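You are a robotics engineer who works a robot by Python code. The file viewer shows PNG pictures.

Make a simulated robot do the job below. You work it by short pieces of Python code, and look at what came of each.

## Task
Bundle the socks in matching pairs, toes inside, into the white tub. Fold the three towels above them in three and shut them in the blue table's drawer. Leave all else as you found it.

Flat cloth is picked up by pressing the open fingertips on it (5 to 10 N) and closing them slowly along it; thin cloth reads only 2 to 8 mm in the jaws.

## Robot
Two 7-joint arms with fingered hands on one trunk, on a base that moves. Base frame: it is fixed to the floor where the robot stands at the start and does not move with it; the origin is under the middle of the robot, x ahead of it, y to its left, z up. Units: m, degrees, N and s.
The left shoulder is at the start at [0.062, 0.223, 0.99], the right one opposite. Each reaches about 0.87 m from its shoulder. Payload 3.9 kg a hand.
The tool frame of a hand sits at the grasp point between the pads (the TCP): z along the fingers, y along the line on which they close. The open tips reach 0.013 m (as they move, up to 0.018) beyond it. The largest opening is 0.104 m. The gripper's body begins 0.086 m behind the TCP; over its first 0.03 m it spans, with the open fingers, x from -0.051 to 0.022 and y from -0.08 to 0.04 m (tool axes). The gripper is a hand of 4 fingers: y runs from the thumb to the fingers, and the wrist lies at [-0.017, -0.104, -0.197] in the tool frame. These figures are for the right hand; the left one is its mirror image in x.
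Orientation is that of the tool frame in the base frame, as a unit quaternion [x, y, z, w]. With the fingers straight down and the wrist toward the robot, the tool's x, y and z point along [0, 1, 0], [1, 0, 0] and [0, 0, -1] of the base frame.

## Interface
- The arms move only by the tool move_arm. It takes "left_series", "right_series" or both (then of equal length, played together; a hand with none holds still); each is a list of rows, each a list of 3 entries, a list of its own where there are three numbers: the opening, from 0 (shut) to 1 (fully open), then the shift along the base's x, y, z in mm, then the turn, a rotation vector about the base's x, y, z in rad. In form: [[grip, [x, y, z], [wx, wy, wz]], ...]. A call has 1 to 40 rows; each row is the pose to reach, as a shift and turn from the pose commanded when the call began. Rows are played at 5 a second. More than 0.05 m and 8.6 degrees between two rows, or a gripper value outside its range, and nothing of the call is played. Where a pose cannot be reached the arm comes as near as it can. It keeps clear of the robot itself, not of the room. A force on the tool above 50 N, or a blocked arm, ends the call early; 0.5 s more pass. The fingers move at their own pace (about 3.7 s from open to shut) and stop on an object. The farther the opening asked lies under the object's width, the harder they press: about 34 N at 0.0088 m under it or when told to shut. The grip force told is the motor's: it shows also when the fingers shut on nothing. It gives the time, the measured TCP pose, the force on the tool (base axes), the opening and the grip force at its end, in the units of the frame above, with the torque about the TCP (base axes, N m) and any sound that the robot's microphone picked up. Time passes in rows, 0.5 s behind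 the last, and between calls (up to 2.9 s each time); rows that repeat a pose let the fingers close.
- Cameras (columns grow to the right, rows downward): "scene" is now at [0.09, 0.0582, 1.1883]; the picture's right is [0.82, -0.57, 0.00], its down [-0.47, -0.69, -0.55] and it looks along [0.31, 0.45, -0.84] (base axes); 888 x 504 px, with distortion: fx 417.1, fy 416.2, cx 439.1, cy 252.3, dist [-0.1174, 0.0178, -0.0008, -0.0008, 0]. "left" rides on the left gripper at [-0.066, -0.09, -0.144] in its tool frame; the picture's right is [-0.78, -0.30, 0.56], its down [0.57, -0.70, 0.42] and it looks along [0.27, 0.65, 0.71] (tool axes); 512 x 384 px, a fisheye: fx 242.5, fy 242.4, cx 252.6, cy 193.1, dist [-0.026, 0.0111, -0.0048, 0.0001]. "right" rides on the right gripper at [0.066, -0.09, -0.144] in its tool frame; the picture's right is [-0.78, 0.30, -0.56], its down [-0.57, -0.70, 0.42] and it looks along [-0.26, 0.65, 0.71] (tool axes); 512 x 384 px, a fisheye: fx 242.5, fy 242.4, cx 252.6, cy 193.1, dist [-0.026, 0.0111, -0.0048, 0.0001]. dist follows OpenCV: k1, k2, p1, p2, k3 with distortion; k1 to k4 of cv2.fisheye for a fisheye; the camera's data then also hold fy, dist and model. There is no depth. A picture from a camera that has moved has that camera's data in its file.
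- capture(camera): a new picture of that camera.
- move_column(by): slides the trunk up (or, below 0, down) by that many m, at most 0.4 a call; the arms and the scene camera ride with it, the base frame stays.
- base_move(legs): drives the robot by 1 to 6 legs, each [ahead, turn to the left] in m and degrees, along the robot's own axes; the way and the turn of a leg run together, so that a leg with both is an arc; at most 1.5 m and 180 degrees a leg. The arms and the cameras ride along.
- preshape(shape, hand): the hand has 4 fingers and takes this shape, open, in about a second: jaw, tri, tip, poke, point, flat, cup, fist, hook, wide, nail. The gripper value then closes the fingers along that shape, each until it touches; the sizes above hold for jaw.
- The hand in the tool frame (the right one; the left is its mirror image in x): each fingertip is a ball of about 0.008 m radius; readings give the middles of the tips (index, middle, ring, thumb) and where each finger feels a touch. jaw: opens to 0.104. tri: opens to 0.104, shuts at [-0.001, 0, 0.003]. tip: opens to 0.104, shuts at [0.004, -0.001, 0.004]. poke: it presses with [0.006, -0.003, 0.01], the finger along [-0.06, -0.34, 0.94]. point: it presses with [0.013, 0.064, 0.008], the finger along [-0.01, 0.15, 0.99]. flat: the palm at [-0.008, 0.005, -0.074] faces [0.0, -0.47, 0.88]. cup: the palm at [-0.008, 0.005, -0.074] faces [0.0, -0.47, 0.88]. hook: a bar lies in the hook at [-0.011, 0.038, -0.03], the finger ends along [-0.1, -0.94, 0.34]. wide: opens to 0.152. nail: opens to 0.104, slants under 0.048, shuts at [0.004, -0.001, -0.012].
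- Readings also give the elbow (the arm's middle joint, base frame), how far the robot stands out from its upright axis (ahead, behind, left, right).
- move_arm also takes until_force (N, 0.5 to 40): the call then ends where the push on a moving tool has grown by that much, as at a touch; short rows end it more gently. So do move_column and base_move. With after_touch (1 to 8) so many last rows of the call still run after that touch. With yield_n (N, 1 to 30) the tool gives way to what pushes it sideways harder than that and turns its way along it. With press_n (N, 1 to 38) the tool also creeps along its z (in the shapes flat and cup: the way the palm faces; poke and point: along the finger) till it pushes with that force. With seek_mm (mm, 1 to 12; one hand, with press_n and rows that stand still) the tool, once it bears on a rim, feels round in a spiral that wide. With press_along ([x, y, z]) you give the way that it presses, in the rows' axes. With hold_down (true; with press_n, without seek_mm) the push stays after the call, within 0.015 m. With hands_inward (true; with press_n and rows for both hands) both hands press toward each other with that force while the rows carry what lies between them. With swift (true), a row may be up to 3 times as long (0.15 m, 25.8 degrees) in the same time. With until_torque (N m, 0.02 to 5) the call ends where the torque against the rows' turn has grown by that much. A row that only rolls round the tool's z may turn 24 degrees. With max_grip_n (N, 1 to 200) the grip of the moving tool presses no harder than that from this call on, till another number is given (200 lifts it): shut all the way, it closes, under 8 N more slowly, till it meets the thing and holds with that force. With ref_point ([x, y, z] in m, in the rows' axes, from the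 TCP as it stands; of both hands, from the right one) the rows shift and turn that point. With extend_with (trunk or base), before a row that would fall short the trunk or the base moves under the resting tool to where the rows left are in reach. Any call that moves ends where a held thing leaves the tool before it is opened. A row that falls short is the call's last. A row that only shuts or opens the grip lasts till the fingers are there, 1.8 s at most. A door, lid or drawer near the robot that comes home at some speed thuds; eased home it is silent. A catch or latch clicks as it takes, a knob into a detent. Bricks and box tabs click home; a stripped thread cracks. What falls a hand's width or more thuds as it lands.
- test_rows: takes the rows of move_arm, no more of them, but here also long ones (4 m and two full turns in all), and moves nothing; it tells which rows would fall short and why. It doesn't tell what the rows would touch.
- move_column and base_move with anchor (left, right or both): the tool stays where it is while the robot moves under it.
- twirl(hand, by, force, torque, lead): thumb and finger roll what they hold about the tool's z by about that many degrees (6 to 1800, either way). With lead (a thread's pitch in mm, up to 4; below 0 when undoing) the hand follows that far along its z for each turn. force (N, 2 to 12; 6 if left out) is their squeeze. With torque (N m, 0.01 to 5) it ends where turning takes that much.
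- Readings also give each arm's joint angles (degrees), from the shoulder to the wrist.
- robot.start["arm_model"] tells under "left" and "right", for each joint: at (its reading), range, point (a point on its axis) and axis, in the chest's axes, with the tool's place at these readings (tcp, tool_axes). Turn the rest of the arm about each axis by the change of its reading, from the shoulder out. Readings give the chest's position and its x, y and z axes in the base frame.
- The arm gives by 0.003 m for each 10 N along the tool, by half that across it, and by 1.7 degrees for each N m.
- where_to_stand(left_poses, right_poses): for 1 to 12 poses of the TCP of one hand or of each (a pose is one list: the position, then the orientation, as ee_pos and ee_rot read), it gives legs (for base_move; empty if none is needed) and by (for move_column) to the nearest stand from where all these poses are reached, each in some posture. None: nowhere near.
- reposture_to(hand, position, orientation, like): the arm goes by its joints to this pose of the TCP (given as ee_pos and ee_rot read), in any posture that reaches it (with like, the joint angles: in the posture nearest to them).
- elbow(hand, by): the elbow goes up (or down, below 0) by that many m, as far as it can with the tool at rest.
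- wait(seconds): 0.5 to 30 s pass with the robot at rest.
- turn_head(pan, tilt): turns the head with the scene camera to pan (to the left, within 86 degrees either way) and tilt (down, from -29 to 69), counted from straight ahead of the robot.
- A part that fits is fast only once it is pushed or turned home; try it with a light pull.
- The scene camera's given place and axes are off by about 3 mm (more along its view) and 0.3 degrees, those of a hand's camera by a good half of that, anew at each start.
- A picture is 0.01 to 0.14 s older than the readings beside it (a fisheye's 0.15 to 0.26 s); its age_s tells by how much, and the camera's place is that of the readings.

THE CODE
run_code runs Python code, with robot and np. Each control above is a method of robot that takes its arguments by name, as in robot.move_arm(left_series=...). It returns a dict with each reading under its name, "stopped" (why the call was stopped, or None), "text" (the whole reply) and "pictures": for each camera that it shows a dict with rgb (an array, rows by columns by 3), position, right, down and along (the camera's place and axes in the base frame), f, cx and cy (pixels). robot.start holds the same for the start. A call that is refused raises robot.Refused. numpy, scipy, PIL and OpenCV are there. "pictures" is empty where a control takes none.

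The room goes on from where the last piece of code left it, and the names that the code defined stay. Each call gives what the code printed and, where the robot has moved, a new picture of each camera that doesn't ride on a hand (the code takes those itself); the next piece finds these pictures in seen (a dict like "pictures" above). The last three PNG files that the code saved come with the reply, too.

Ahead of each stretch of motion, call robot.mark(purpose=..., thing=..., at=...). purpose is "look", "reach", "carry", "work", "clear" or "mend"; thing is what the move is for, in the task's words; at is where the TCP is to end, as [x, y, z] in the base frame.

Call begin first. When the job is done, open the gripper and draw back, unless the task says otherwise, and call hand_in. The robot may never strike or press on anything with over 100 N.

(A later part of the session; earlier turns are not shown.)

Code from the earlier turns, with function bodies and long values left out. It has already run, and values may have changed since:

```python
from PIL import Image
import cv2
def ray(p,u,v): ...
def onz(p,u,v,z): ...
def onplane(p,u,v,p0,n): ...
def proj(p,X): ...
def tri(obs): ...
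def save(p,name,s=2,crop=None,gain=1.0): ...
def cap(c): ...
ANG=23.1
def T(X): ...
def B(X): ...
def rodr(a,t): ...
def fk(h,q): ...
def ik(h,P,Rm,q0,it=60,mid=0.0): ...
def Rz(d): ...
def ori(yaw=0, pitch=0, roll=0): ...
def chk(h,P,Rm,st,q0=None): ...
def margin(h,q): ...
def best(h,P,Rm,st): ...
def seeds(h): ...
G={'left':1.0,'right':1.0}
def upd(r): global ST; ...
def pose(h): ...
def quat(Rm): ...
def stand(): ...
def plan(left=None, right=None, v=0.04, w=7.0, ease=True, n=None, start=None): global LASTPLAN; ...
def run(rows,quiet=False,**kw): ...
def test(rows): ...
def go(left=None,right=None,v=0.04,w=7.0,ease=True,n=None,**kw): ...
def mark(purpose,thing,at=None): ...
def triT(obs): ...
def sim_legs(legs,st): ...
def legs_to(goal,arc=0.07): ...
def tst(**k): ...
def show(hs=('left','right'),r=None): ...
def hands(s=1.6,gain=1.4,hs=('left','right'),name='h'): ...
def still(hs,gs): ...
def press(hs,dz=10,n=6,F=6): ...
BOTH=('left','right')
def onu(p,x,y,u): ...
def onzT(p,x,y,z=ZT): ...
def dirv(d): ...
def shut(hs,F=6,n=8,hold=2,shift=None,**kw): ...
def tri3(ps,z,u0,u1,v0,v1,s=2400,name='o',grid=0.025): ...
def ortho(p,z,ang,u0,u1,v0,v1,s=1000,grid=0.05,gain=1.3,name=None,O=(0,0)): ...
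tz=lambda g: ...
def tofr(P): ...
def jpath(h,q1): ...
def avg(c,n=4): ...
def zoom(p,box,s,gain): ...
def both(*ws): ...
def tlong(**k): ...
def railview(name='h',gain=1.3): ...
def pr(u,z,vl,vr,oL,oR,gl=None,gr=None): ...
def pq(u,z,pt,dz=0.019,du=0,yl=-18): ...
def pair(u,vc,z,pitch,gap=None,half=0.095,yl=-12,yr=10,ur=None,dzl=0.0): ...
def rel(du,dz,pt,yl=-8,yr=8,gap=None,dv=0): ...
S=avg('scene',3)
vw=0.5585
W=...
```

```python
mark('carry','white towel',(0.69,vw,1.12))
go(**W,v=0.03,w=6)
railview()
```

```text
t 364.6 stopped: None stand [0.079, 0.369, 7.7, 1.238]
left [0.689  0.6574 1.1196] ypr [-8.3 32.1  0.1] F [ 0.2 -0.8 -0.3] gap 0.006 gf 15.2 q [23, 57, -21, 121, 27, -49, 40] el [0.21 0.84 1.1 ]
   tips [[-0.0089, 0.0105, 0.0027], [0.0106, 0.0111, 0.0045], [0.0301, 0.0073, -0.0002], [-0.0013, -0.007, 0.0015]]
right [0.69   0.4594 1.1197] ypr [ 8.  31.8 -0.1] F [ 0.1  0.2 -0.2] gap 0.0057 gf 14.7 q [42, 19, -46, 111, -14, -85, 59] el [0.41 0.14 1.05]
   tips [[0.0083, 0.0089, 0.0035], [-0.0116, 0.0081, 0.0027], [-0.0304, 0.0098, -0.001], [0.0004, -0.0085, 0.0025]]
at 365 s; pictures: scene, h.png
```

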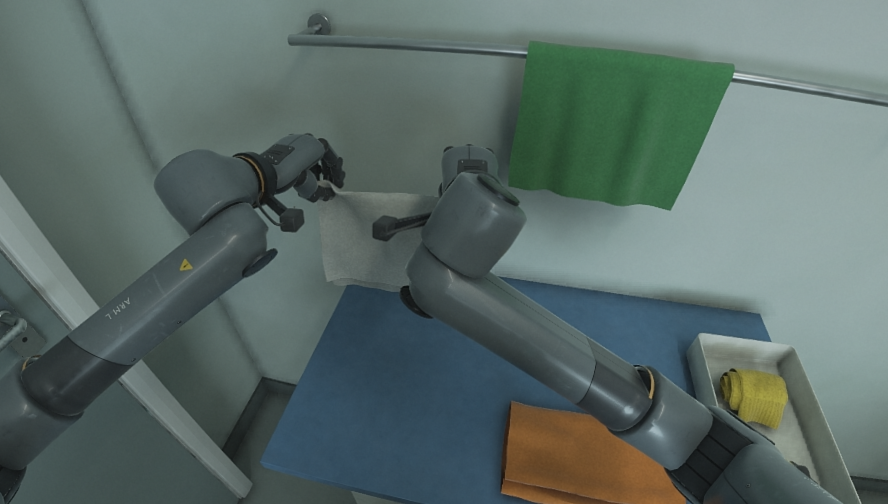

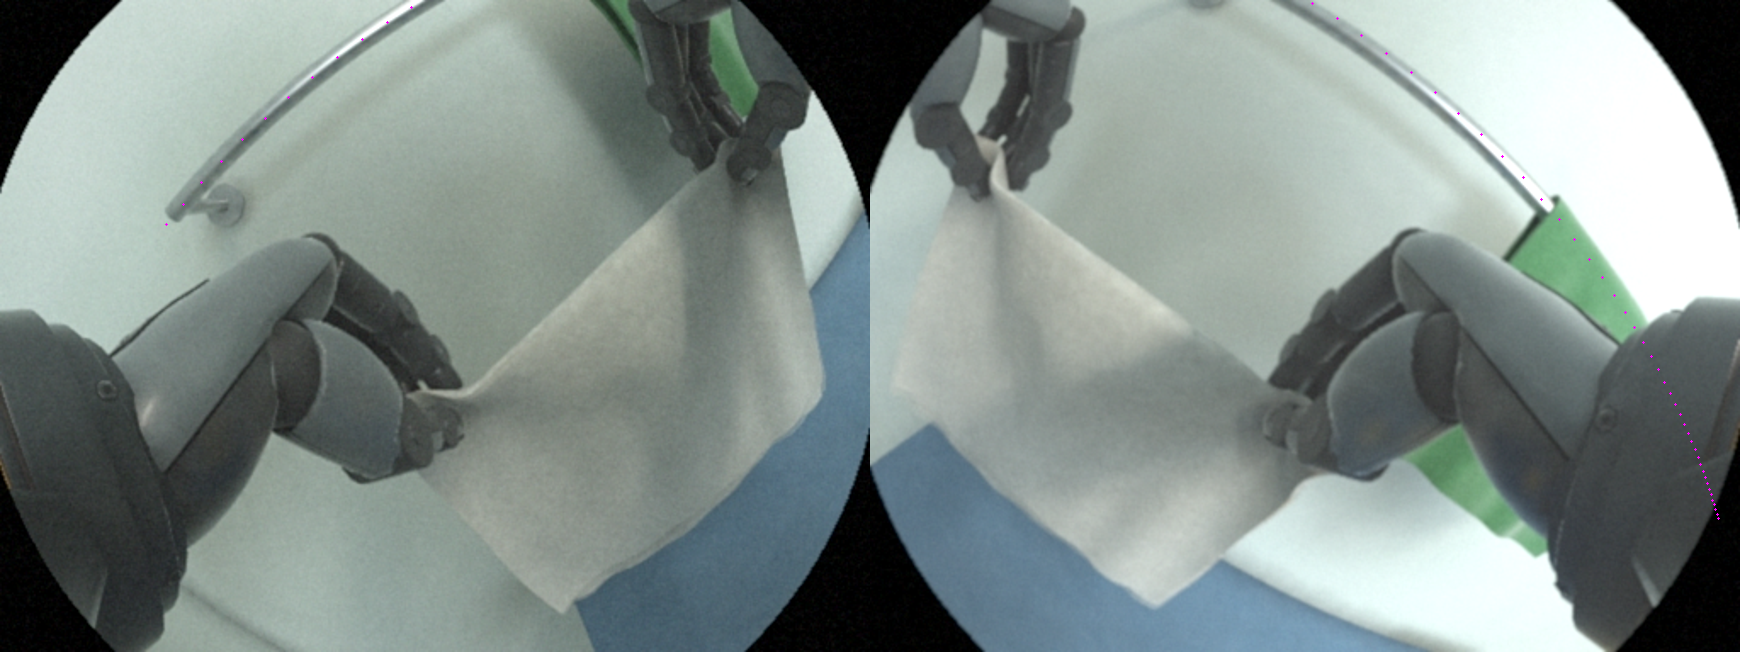

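```python
S=avg('scene',4); HL=avg('left',3); HR=avg('right',3)
save(S,'s',5,crop=(280,150,480,320),gain=1.5)
save(np.hstack([HL['rgb'],HR['rgb']]),'h',2,gain=1.3)
```

```text
at 367 s; pictures: s.png
```

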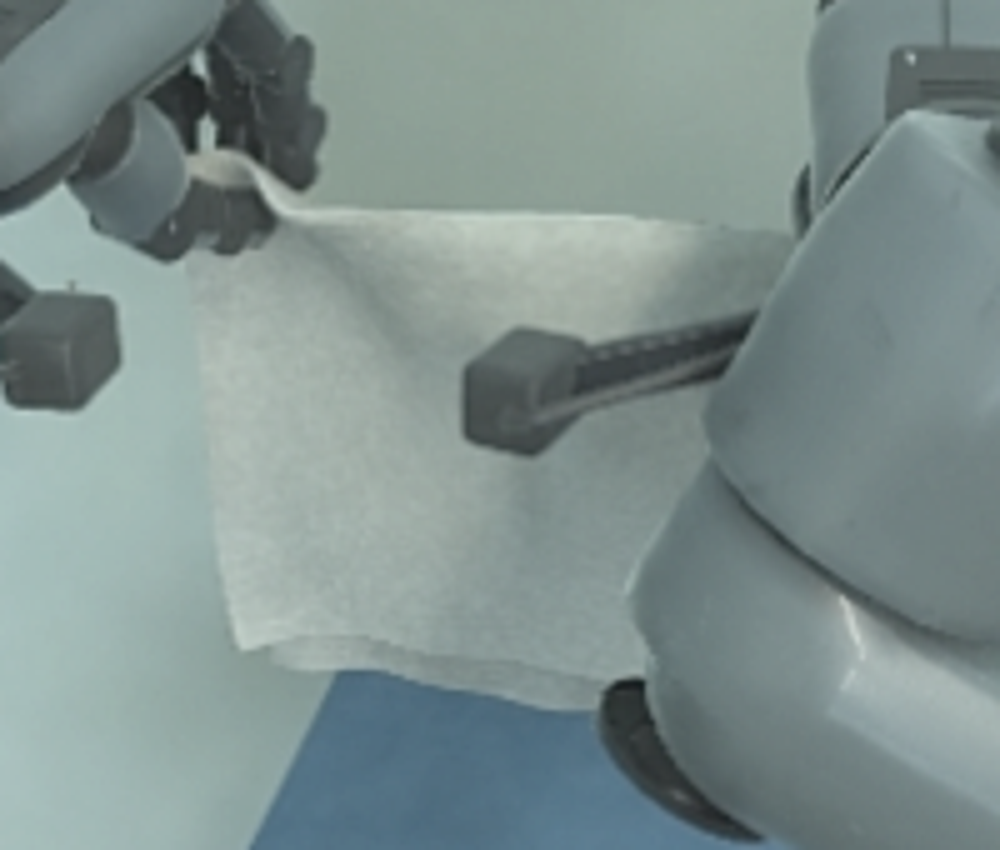

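```python
print(triT([(S,280+240/5,150+650/5),(HL,563/1.7,612/1.7),(HR,(893-870)/1.7,386/1.7)]))
print(triT([(HL,822/1.7,395/1.7),(HR,(1157-870)/1.7,608/1.7)]))
for x,y in [(300,668),(400,672),(550,710),(330,634),(550,668)]:
    print(onu(S,280+x/5,150+y/5,0.70))
W=both(pair(0.745,vw,1.035,25,half=0.099,yl=-8,yr=8),pair(0.73,vw,1.005,24,half=0.099,yl=-8,yr=8),pair(0.545,vw,0.826,10,half=0.099,yl=-8,yr=8,dzl=0.004))
tst(**W)
```

```text
(array([0.693, 0.702, 0.902]), [0.003, 0.0056, 0.0054])
(array([0.712, 0.414, 0.874]), [0.0004, 0.0004])
[0.7   0.686 0.889]
[0.7   0.645 0.896]
[0.7   0.588 0.889]
[0.7   0.671 0.911]
[0.7   0.586 0.912]
11 ['every row is in reach']
at 367 s; pictures: scene
```

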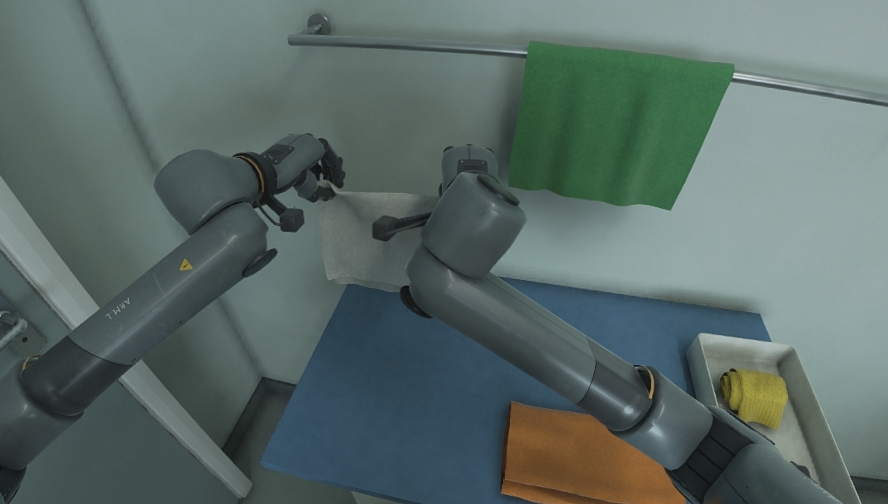

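```python
W=both(pair(0.742,vw,1.065,27,half=0.099,yl=-8,yr=8,dzl=0.003),pair(0.728,vw,1.022,24,half=0.099,yl=-8,yr=8,dzl=0.003),pair(0.63,vw,0.915,17,half=0.099,yl=-8,yr=8,dzl=0.004),pair(0.535,vw,0.826,10,half=0.099,yl=-8,yr=8,dzl=0.004))
tst(**W)
mark('carry','white towel',(0.535,vw,0.826))
go(**W,v=0.022,w=5)
railview()
```

```text
11 ['every row is in reach']
t 371.4 stopped: None stand [0.079, 0.369, 7.7, 1.239]
left [0.5357 0.6577 0.8305] ypr [-7.9  9.9 -0.1] F [ 0.  -0.4 -0.1] gap 0.006 gf 15.2 q [-6, 54, -32, 120, 10, -41, 41] el [0.08 0.82 1.05]
   tips [[-0.0078, 0.0103, 0.003], [0.011, 0.0095, 0.0039], [0.0301, 0.0073, -0.0002], [-0.0002, -0.0086, 0.0025]]
right [0.5345 0.46   0.8269] ypr [ 8.2 10.5 -0. ] F [-0.1 -0.2  0.2] gap 0.0057 gf 15.2 q [15, 20, -65, 105, -24, -77, 75] el [0.28 0.1  0.97]
   tips [[0.0067, 0.0082, 0.0029], [-0.0116, 0.0081, 0.0027], [-0.0304, 0.0098, -0.001], [0.0004, -0.0085, 0.0025]]
at 371 s; pictures: scene, h.png
```

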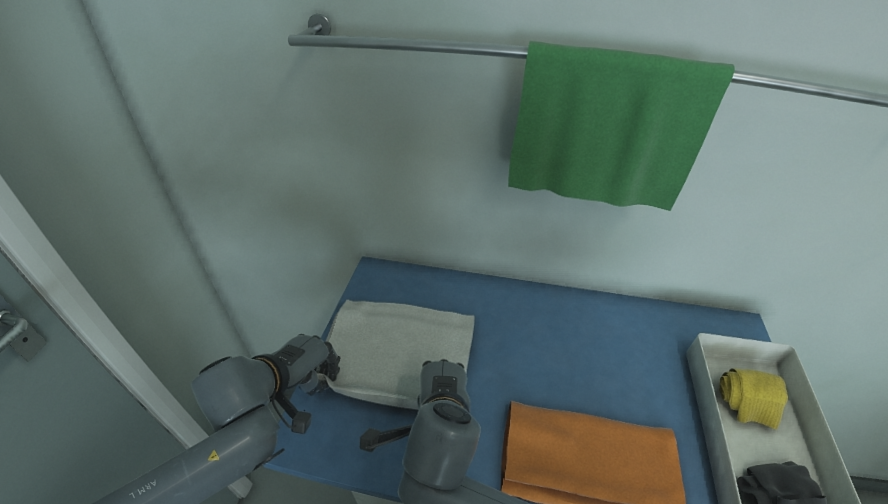

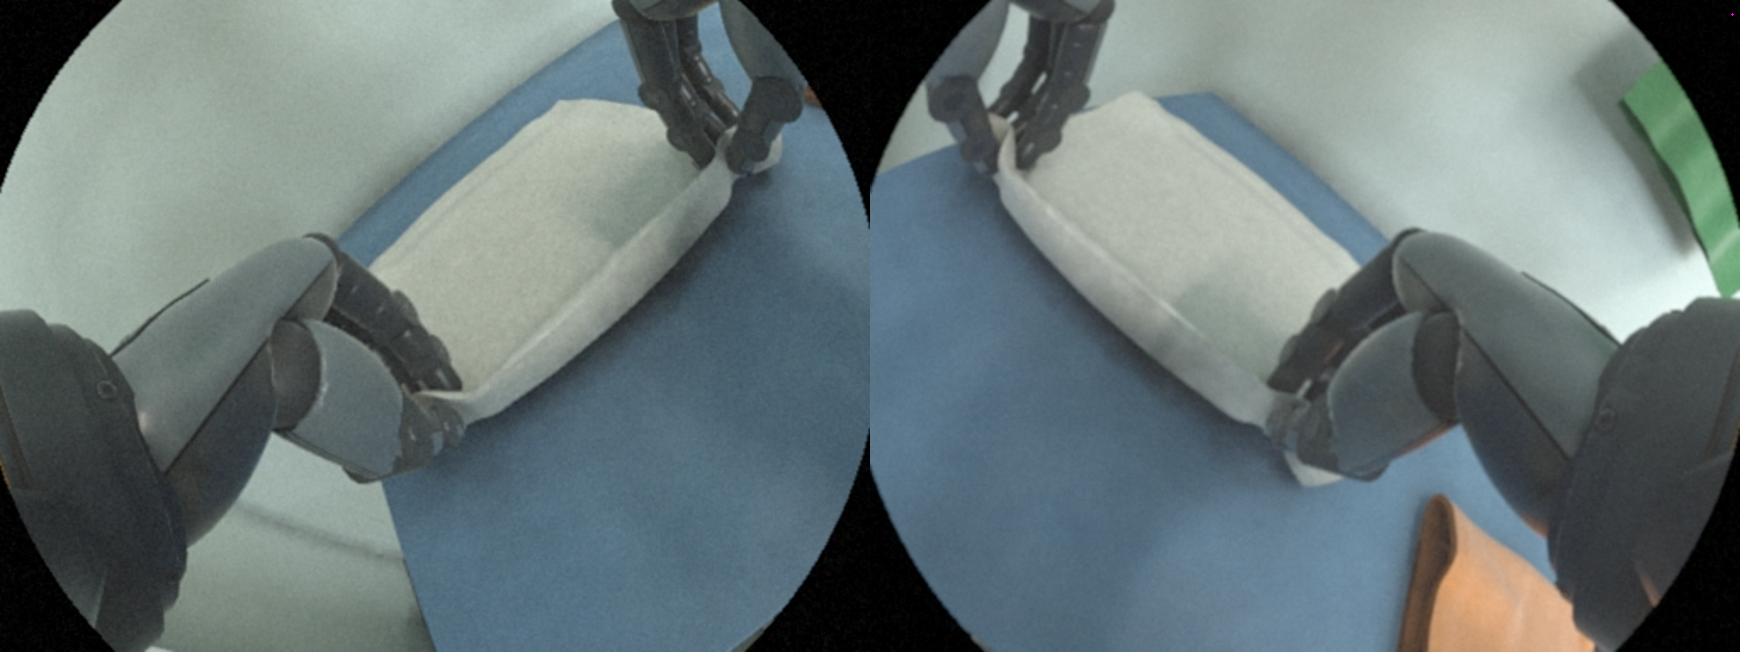

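```python
S=avg('scene',5); HL=avg('left',4); HR=avg('right',4)
Image.fromarray(np.hstack([ortho(p,0.803,ANG,0.48,0.82,0.38,0.74,1800,grid=0.025,gain=1.15) for p in (S,HL,HR)])).save('o.png')
```

```text
at 371 s; pictures: o.png
```

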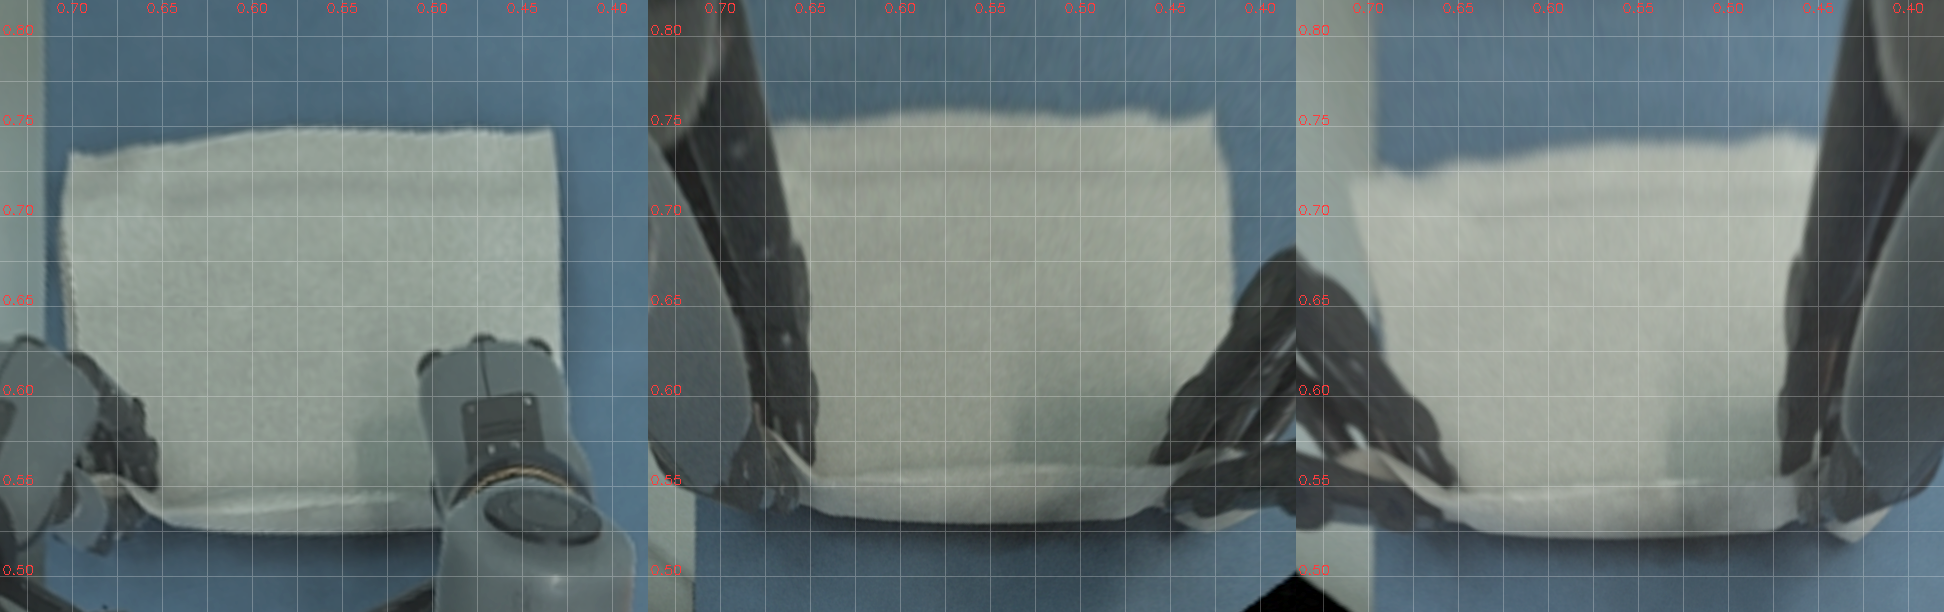

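```python
vw=0.566
a=pair(0.533,0.5585,0.829,10,gap=0.03,half=0.099,yl=-8,yr=8,dzl=0.004)
b=pair(0.545,0.56,0.868,8,gap=0.034,half=0.101,yl=-8,yr=8,dzl=0.004)
c=pair(0.67,vw,0.868,3,gap=0.034,half=0.105,yl=-8,yr=8,dzl=0.004)
d=pair(0.722,vw,0.826,1,gap=0.034,half=0.106,yl=-8,yr=8,dzl=0.004,ur=0.717)
tst(**both(a,b,c,d))
r1=plan(**both(a),n=4,ease=False)
```

```text
8 ['every row is in reach']
at 371 s; pictures: scene
```

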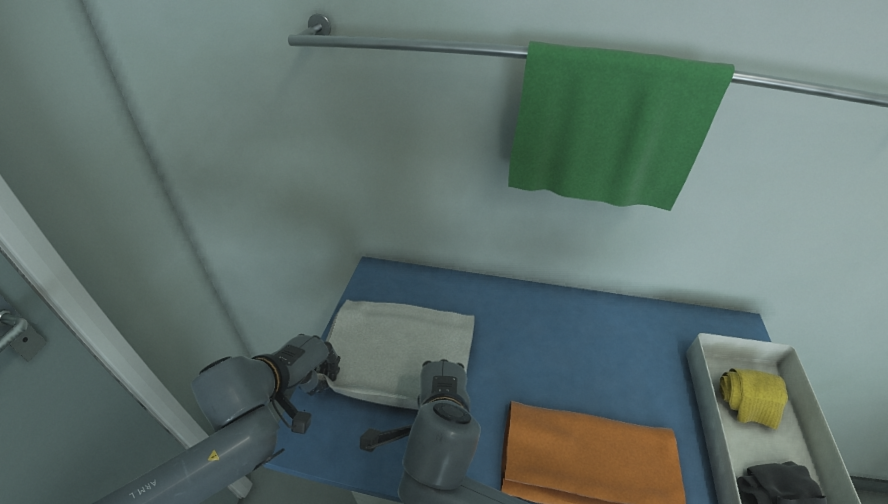

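```python
mark('clear','white towel',(0.533,0.5585,0.829))
run(r1,quiet=True)
mark('reach','white towel',(0.72,vw,0.826))
go(**both(b,c,d),v=0.028,w=6)
S=avg('scene',4); HL=avg('left',4); HR=avg('right',4)
Image.fromarray(np.hstack([ortho(p,0.803,ANG,0.48,0.82,0.38,0.74,1800,grid=0.025,gain=1.15) for p in (S,HL,HR)])).save('o.png')
save(np.hstack([HL['rgb'],HR['rgb']]),'h',1.8,gain=1.3)
```

```text
t 375.4 stopped: None stand [0.079, 0.369, 7.7, 1.239]
left [0.722  0.6722 0.8307] ypr [-8.1  1.3 -0. ] F [ 0.  -0.4  0.3] gap 0.033 gf 0.0 q [34, 41, -44, 81, 38, -47, 24] el [0.28 0.78 1.07]
   tips [[-0.0086, 0.0247, 0.0036], [0.0112, 0.0251, 0.0039], [0.031, 0.0253, 0.0], [0.0002, -0.0267, 0.0032]]
right [0.7161 0.4596 0.8262] ypr [7.8 1.  0.2] F [ 0.5 -0.2  0.1] gap 0.0317 gf 0.1 q [38, 13, -52, 74, 5, -66, 60] el [0.38 0.17 1.03]
   tips [[0.0089, 0.0234, 0.0038], [-0.0112, 0.0256, 0.0035], [-0.0319, 0.025, -0.001], [0.0004, -0.0252, 0.0034]]
at 375 s; pictures: scene, o.png, h.png
```

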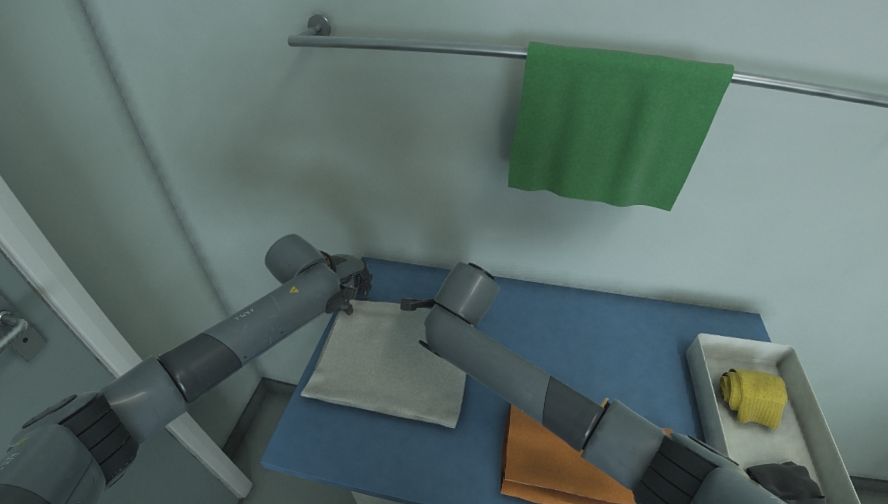

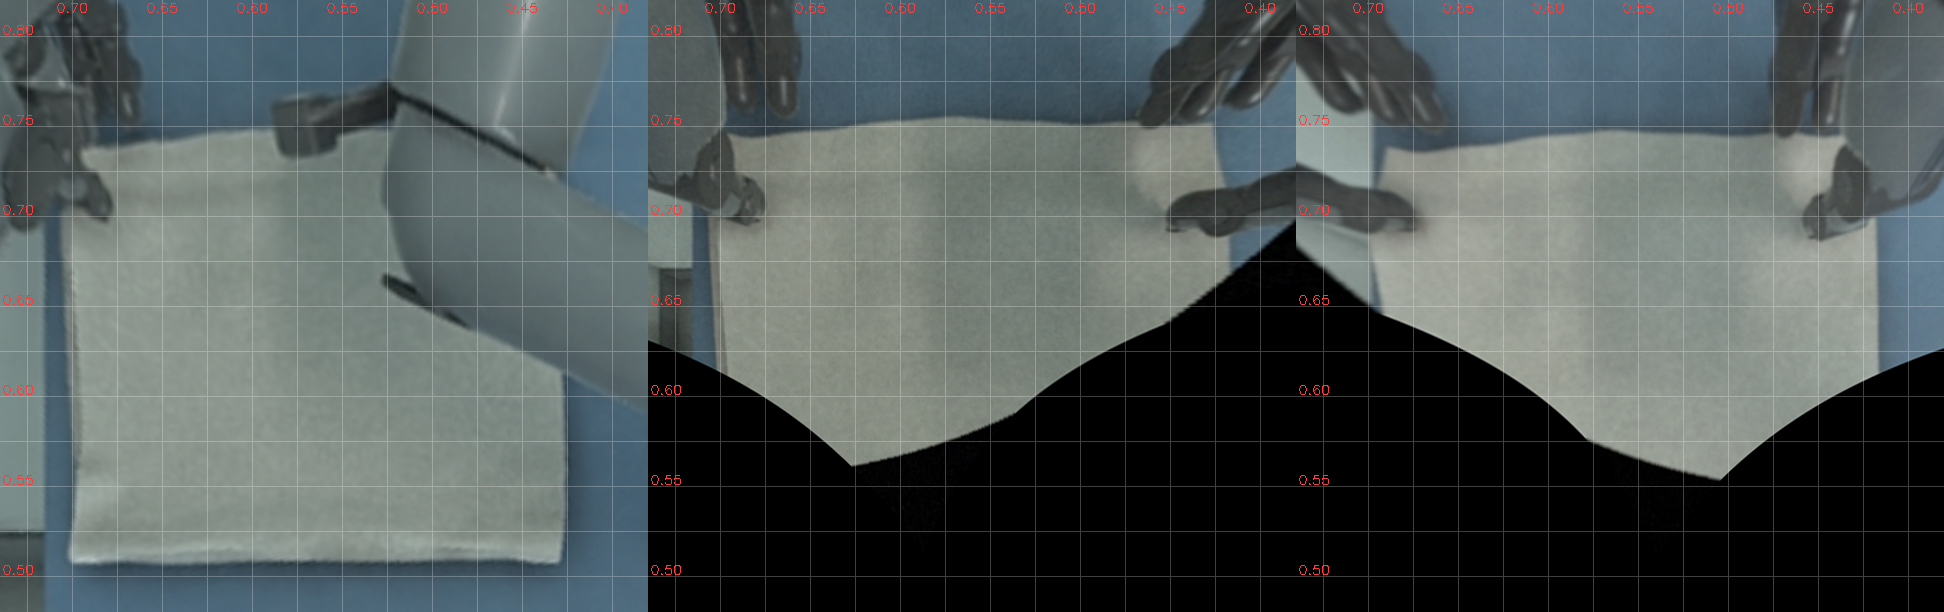

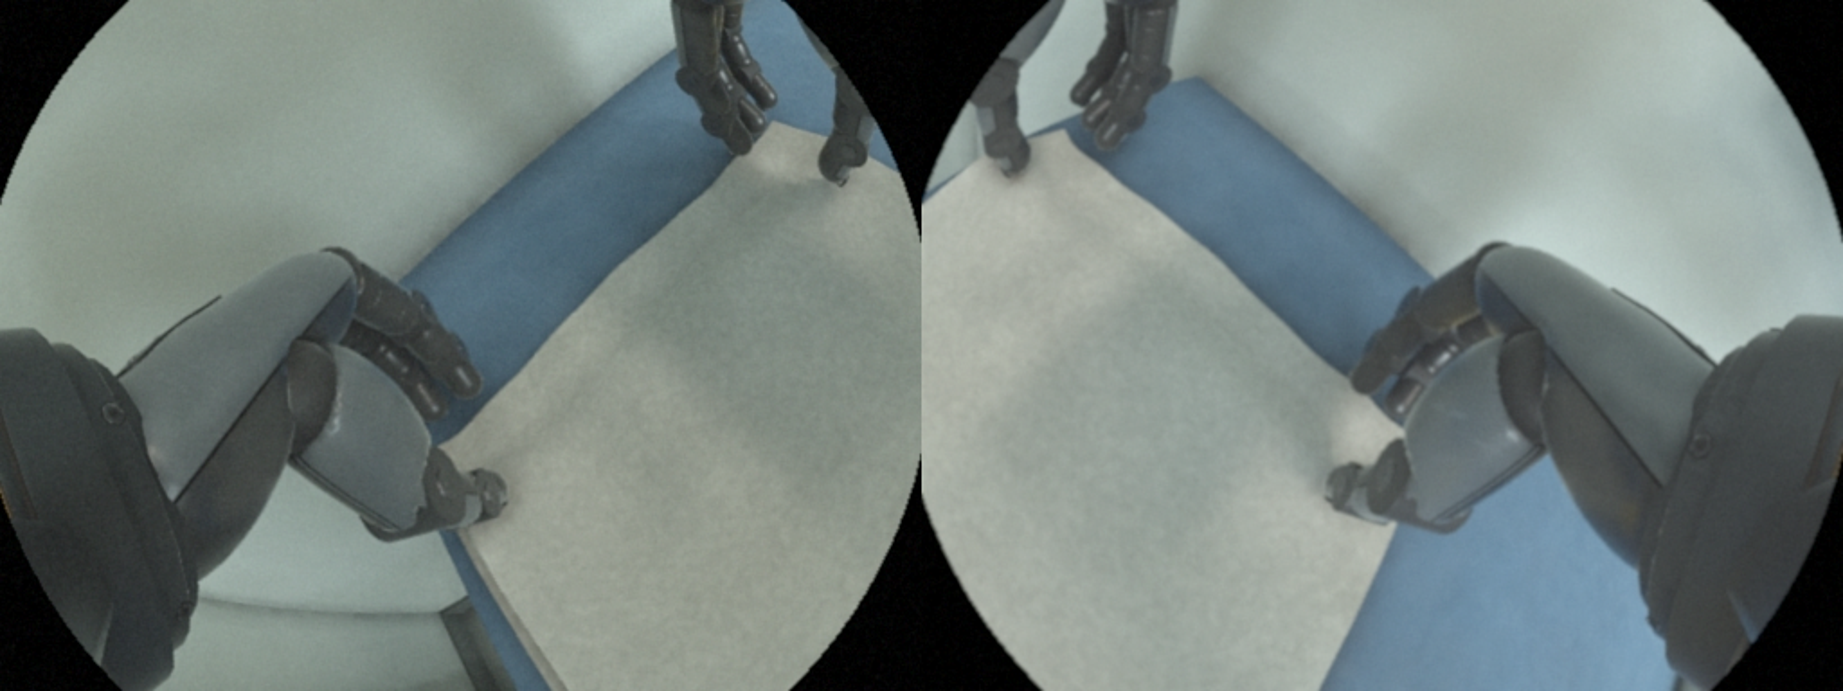

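```python
def press2(sh,dpitch=0,dz=10,n=5,F=6):
    rows={h+'_series':[[G[h],(B(np.array(sh[h])*1000*min(1,(i+1)/2))+[0,0,-min(dz,dz*(i+1)/2)]).tolist(),B(np.array([0,-np.radians(dpitch),0])*min(1,(i+1)/2)).tolist()] for i in range(n)] for h in sh}
    return run(rows,press_n=F,press_along=[0,0,-1])
mark('work','white towel',(0.71,vw,0.815))
press2({'left':[-0.005,-0.002,0],'right':[0.001,0,0]},dpitch=-3,dz=9)
shut(BOTH,6,n=7,shift=[-0.009,0,0],max_grip_n=16)
hands(1.8,1.3);
```

```text
t 376.9 stopped: None stand [0.079, 0.369, 7.7, 1.239]
left [0.7177 0.6704 0.8191] ypr [-8.  -1.8  0.1] F [1.2 0.7 6.3] gap 0.0325 gf 0.0 q [36, 40, -45, 78, 40, -49, 23] el [0.28 0.77 1.07]
   tips [[-0.0086, 0.0242, 0.0037], [0.0112, 0.0251, 0.0039], [0.031, 0.0253, 0.0], [-0.0006, -0.0248, 0.0033]]
right [0.7174 0.46   0.8136] ypr [ 7.8 -1.9  0.5] F [ 0.  -0.7  5.7] gap 0.033 gf 0.1 q [39, 11, -51, 70, 8, -65, 59] el [0.39 0.17 1.03]
   tips [[0.0091, 0.0251, 0.0041], [-0.0112, 0.0256, 0.0035], [-0.0319, 0.025, -0.001], [0.0006, -0.0263, 0.0027]]
  | left_mean force: [0.9, 0.69, 5.65]
  | right_mean force: [0.36, -0.48, 4.82]
t 379.2 stopped: None stand [0.079, 0.369, 7.7, 1.239]
left [0.7098 0.6692 0.8177] ypr [-8.  -1.5 -0.1] F [ 1.9 -0.8  7. ] gap 0.0091 gf 16.0 q [34, 40, -44, 80, 39, -49, 24] el [0.27 0.77 1.06]
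   tips [[-0.0079, 0.0122, 0.0037], [0.0114, 0.011, 0.0032], [0.0304, 0.0069, 0.001], [-0.001, -0.0052, 0.0003]]
right [0.7092 0.4602 0.8122] ypr [ 7.9 -1.5  0.6] F [ 1.9 -0.2  5.8] gap 0.0107 gf 16.0 q [38, 12, -51, 72, 7, -66, 59] el [0.38 0.17 1.02]
   tips [[0.0077, 0.0121, 0.0031], [-0.0108, 0.0127, 0.0032], [-0.0297, 0.0077, -0.0004], [0.0004, -0.0046, 0.0]]
  | left_mean force: [1.94, 0.02, 6.61]
  | right_mean force: [1.9, 0.34, 6.0]
at 379 s; pictures: scene, h.png
```

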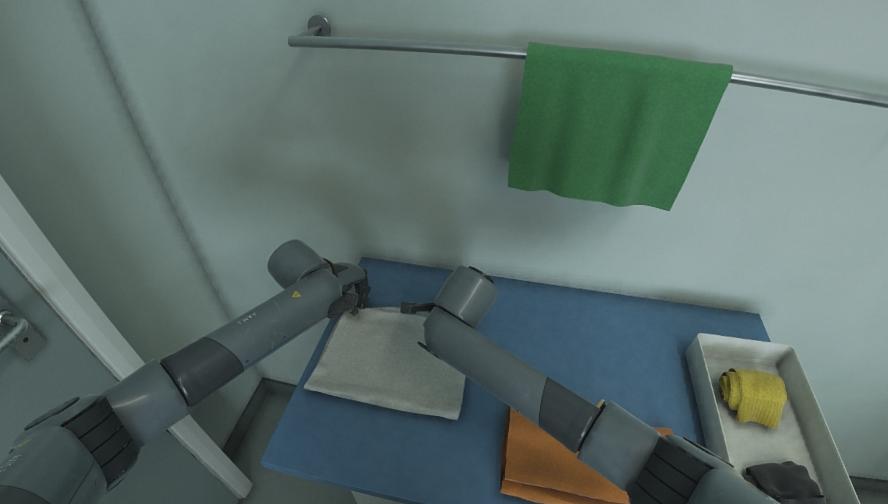

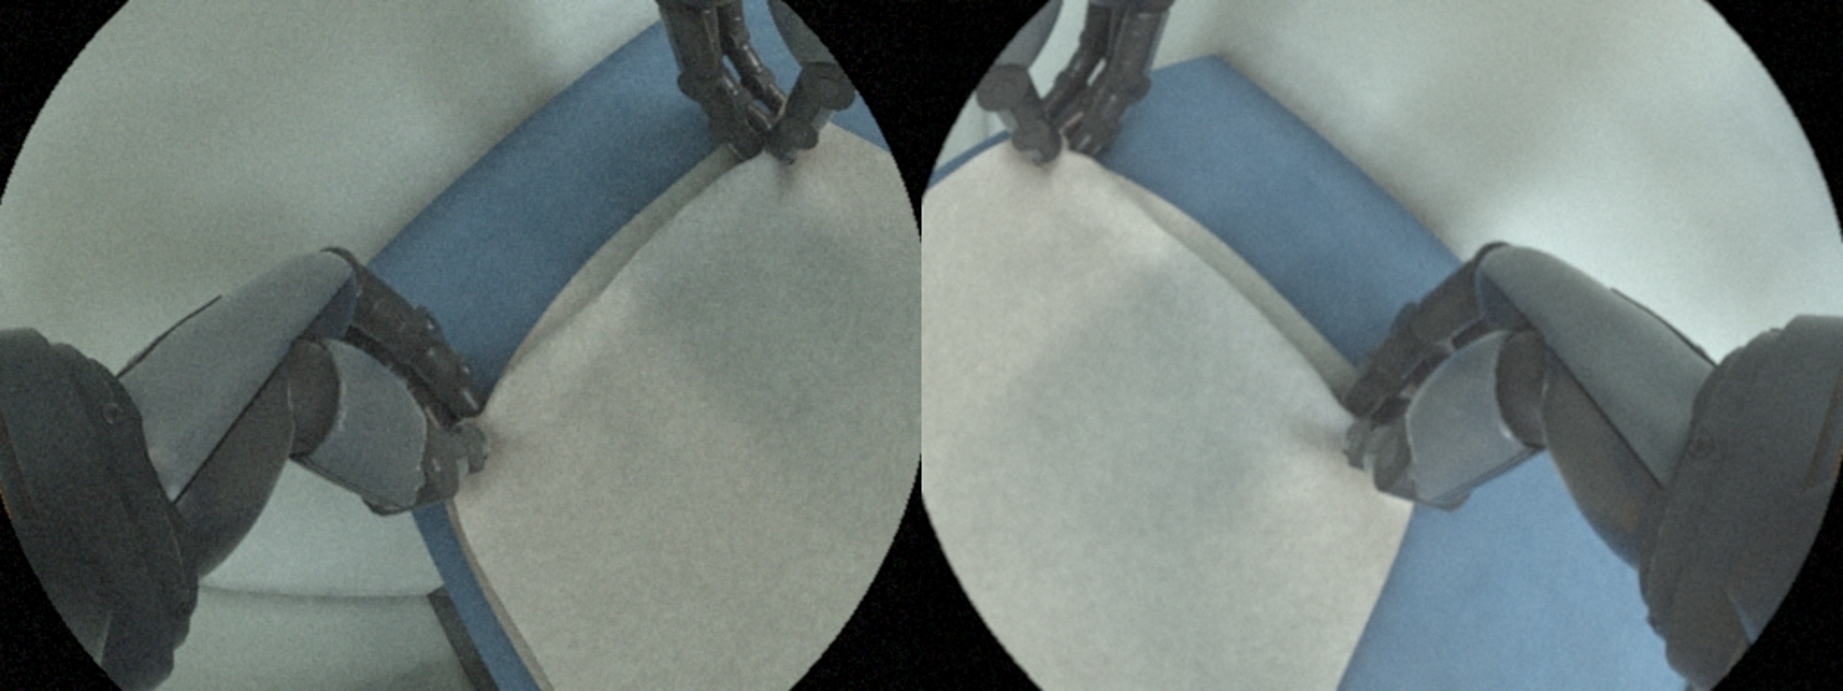

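```python
PL=pose('left')[0].copy(); PR=pose('right')[0].copy()
mark('work','white towel',(0.675,vw,0.90))
go(**both(rel(-0.008,0.035,2),rel(-0.032,0.085,8)),v=0.02,w=5)
hands(1.8,1.3);
```

```text
t 381.1 stopped: None stand [0.079, 0.369, 7.7, 1.239]
left [0.6757 0.67   0.8978] ypr [-7.9  7.4 -0.1] F [ 0.  -0.4 -0.3] gap 0.0083 gf 15.8 q [23, 50, -36, 103, 33, -50, 32] el [0.22 0.82 1.07]
   tips [[-0.0079, 0.0122, 0.0037], [0.0115, 0.0098, 0.0032], [0.03, 0.0061, -0.0004], [-0.001, -0.0052, 0.0003]]
right [0.6761 0.4596 0.8924] ypr [ 7.8  7.5 -0.1] F [ 0.1  0.1 -0.4] gap 0.0081 gf 16.1 q [32, 16, -51, 93, -3, -76, 62] el [0.36 0.14 1.01]
   tips [[0.0077, 0.0127, 0.004], [-0.011, 0.0105, 0.0029], [-0.03, 0.007, -0.0003], [0.0004, -0.0046, 0.0]]
at 381 s; pictures: scene, h.png
```

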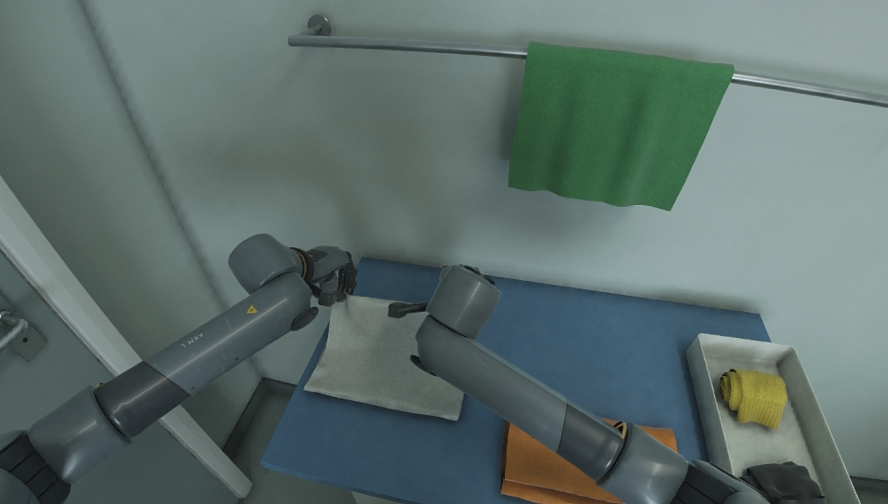

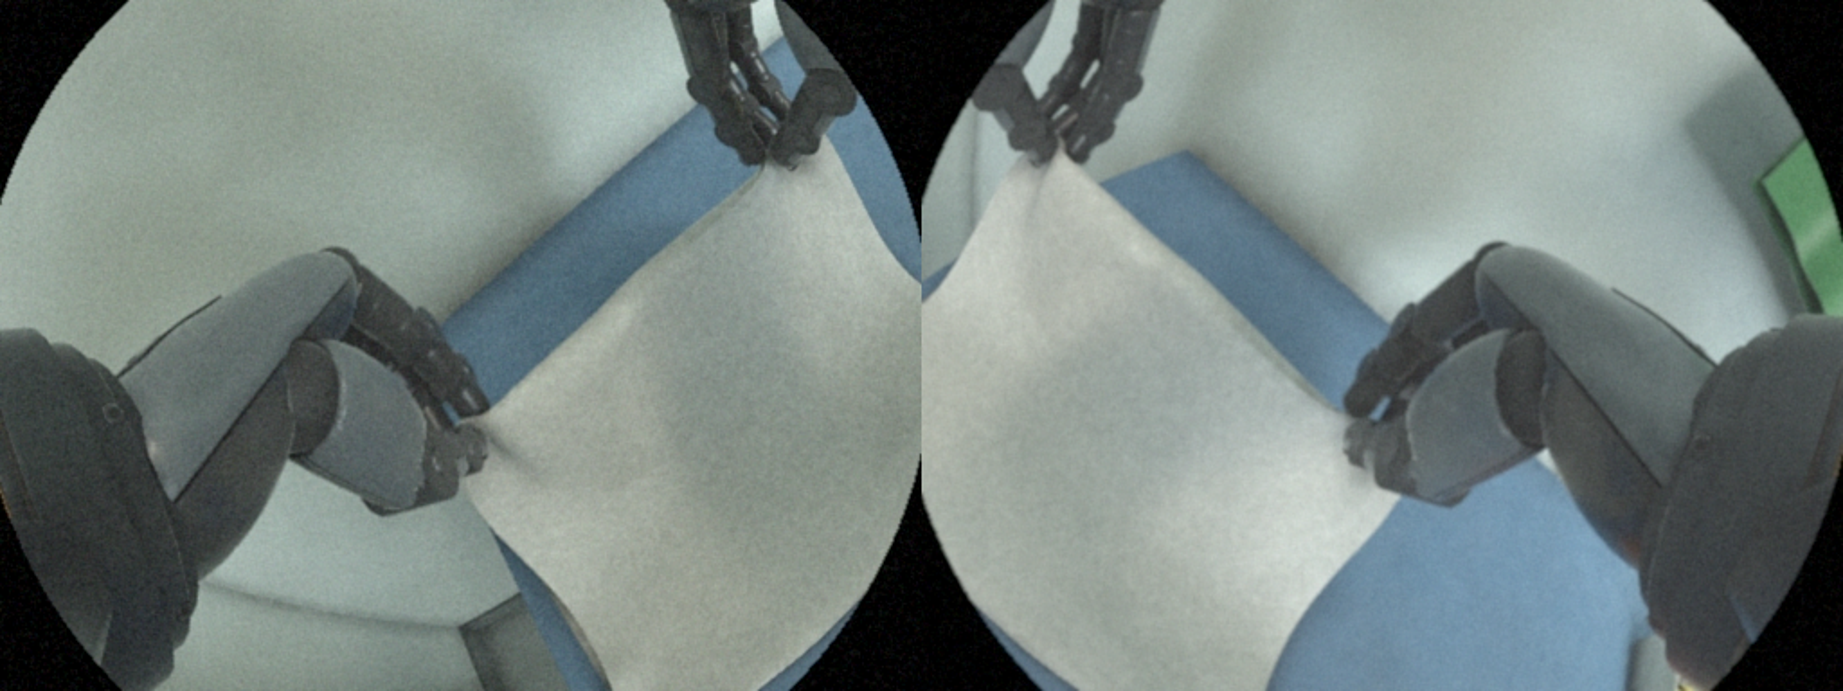

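```python
def overlay(ps,pts,name='h',s=1.8,gain=1.3):
    ims=[]
    for p in ps:
        H_,W_=p['rgb'].shape[:2]
        im=zoom(p,(0,0,W_,H_),s,gain).copy()
        for x,y in proj(p,B(np.array(pts))):
            if 0<x<W_ and 0<y<H_: cv2.circle(im,(int((x+.5)*s),int((y+.5)*s)),1,(255,0,255),-1)
        ims.append(im)
    Image.fromarray(np.hstack(ims)).save(name+'.png')
def rect(u0,u1,v0,v1,z,d=0.01):
    return [[u,v,z] for u in np.arange(u0,u1+1e-6,d) for v in (v0,v1)]+[[u,v,z] for v in np.arange(v0,v1+1e-6,d) for u in (u0,u1)]
S=avg('scene',4); HL=avg('left',4); HR=avg('right',4)
overlay([HL,HR],rect(0.52,0.73,0.425,0.705,0.80))
overlay([S],rect(0.52,0.73,0.43,0.705,0.80),'s',s=4); Image.open('s.png').crop((1000,1000,2100,1800)).save('s.png')
```

```text
at 381 s; pictures: h.png, s.png
```

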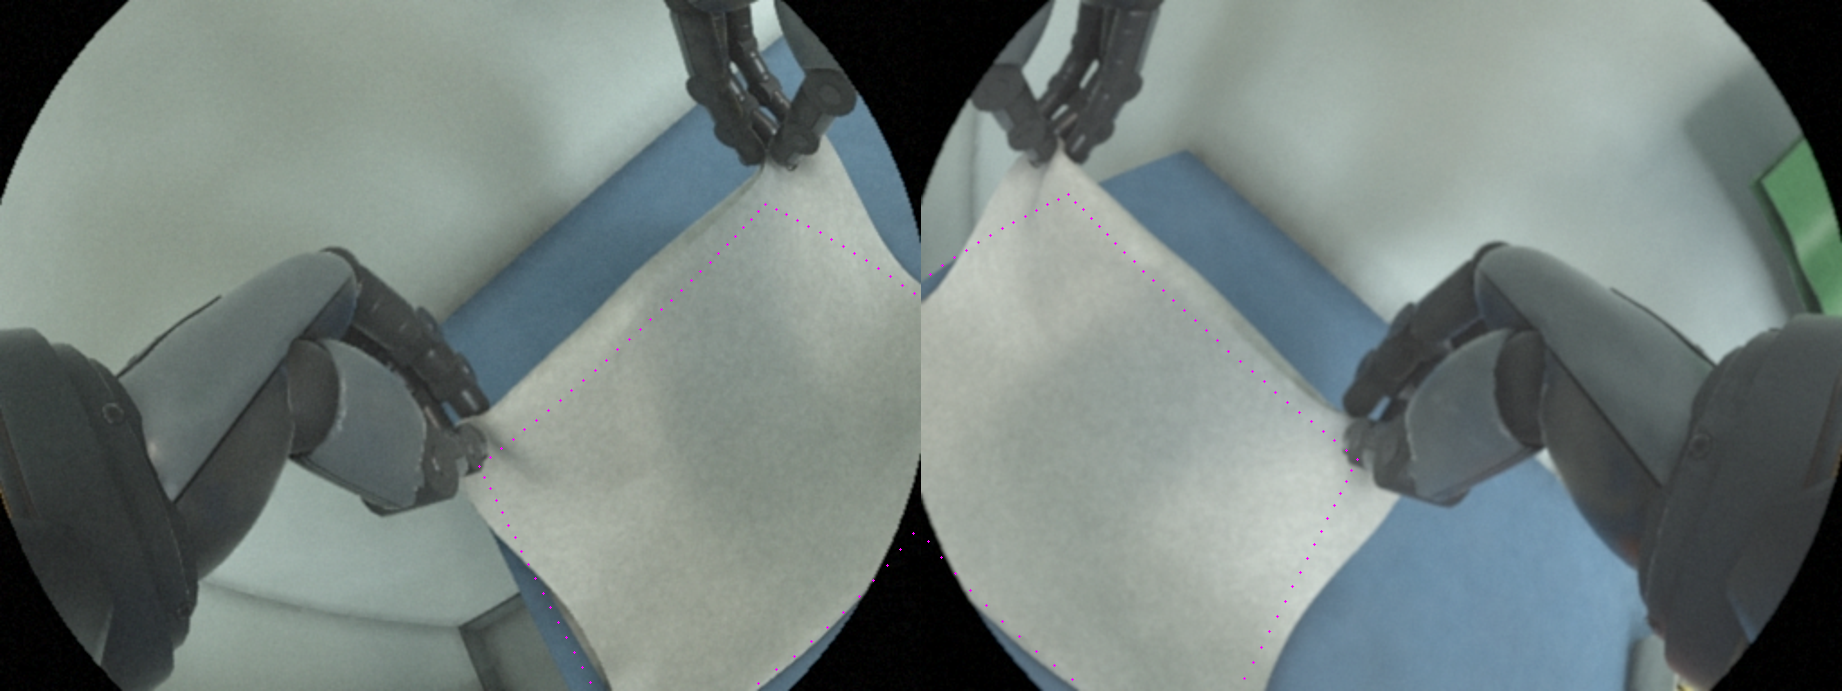

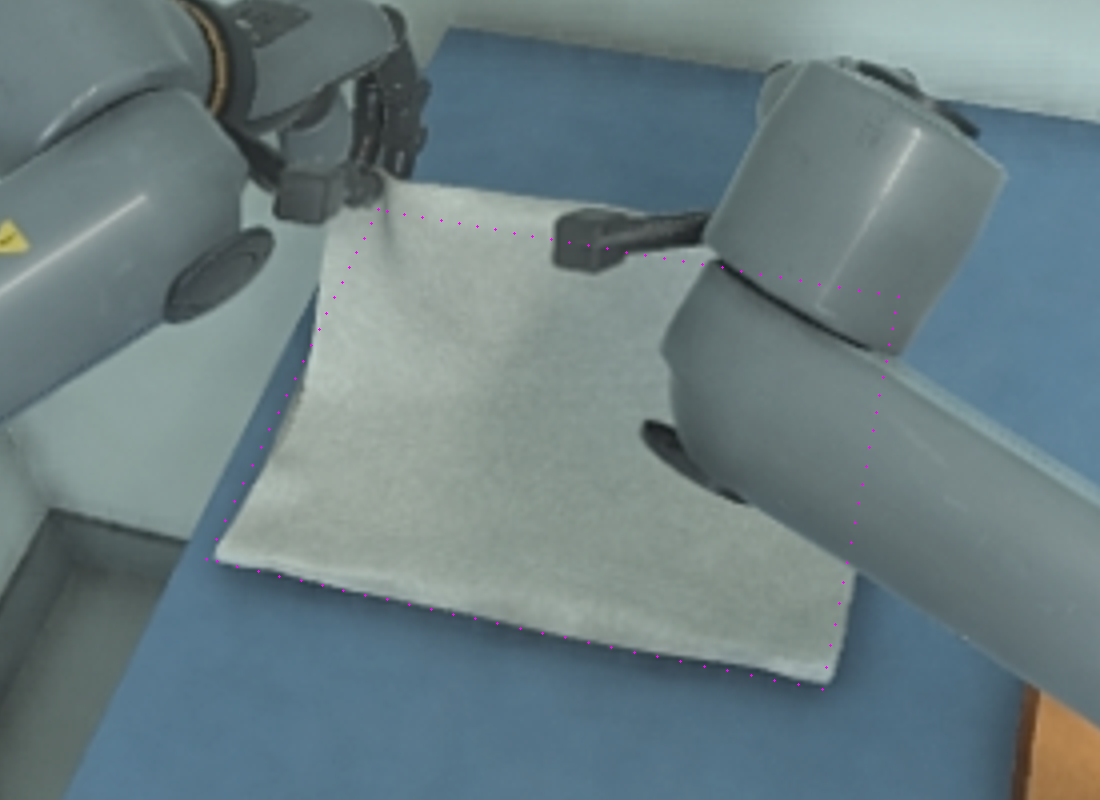

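```python
vw=0.565; hf=0.1045
W=both(pair(0.605,vw,0.968,14,half=hf,yl=-8,yr=8,dzl=0.005),pair(0.525,vw,0.992,14,half=hf,yl=-8,yr=8,dzl=0.005),pair(0.445,vw,0.922,8,half=hf,yl=-8,yr=8,dzl=0.005))
tst(**W)
mark('work','white towel',(0.445,vw,0.922))
go(**W,v=0.022,w=5)
S=avg('scene',4); HL=avg('left',3); HR=avg('right',3)
save(np.hstack([HL['rgb'],HR['rgb']]),'h',1.8,gain=1.3)
ortho(S,0.80,ANG,0.36,0.80,0.36,0.76,2000,grid=0.025,gain=1.15,name='o');
```

```text
9 ['every row is in reach']
t 384.7 stopped: None stand [0.079, 0.369, 7.7, 1.24]
left [0.4455 0.67   0.9269] ypr [-8.1  8.7 -0.2] F [ 0.1 -0.1 -0.1] gap 0.0081 gf 16.0 q [-31, 85, -13, 143, 9, -36, 64] el [0.03 0.88 1.21]
   tips [[-0.0079, 0.0122, 0.0037], [0.0115, 0.0098, 0.0032], [0.03, 0.0061, -0.0004], [-0.001, -0.0052, 0.0003]]
right [0.445  0.4605 0.9218] ypr [7.8 7.9 0.1] F [0.  0.1 0.1] gap 0.0078 gf 15.8 q [16, 19, -72, 125, -24, -101, 72] el [0.28 0.11 0.97]
   tips [[0.0077, 0.0127, 0.004], [-0.011, 0.0105, 0.0029], [-0.03, 0.007, -0.0003], [0.0004, -0.0046, 0.0]]
at 385 s; pictures: scene, h.png, o.png
```

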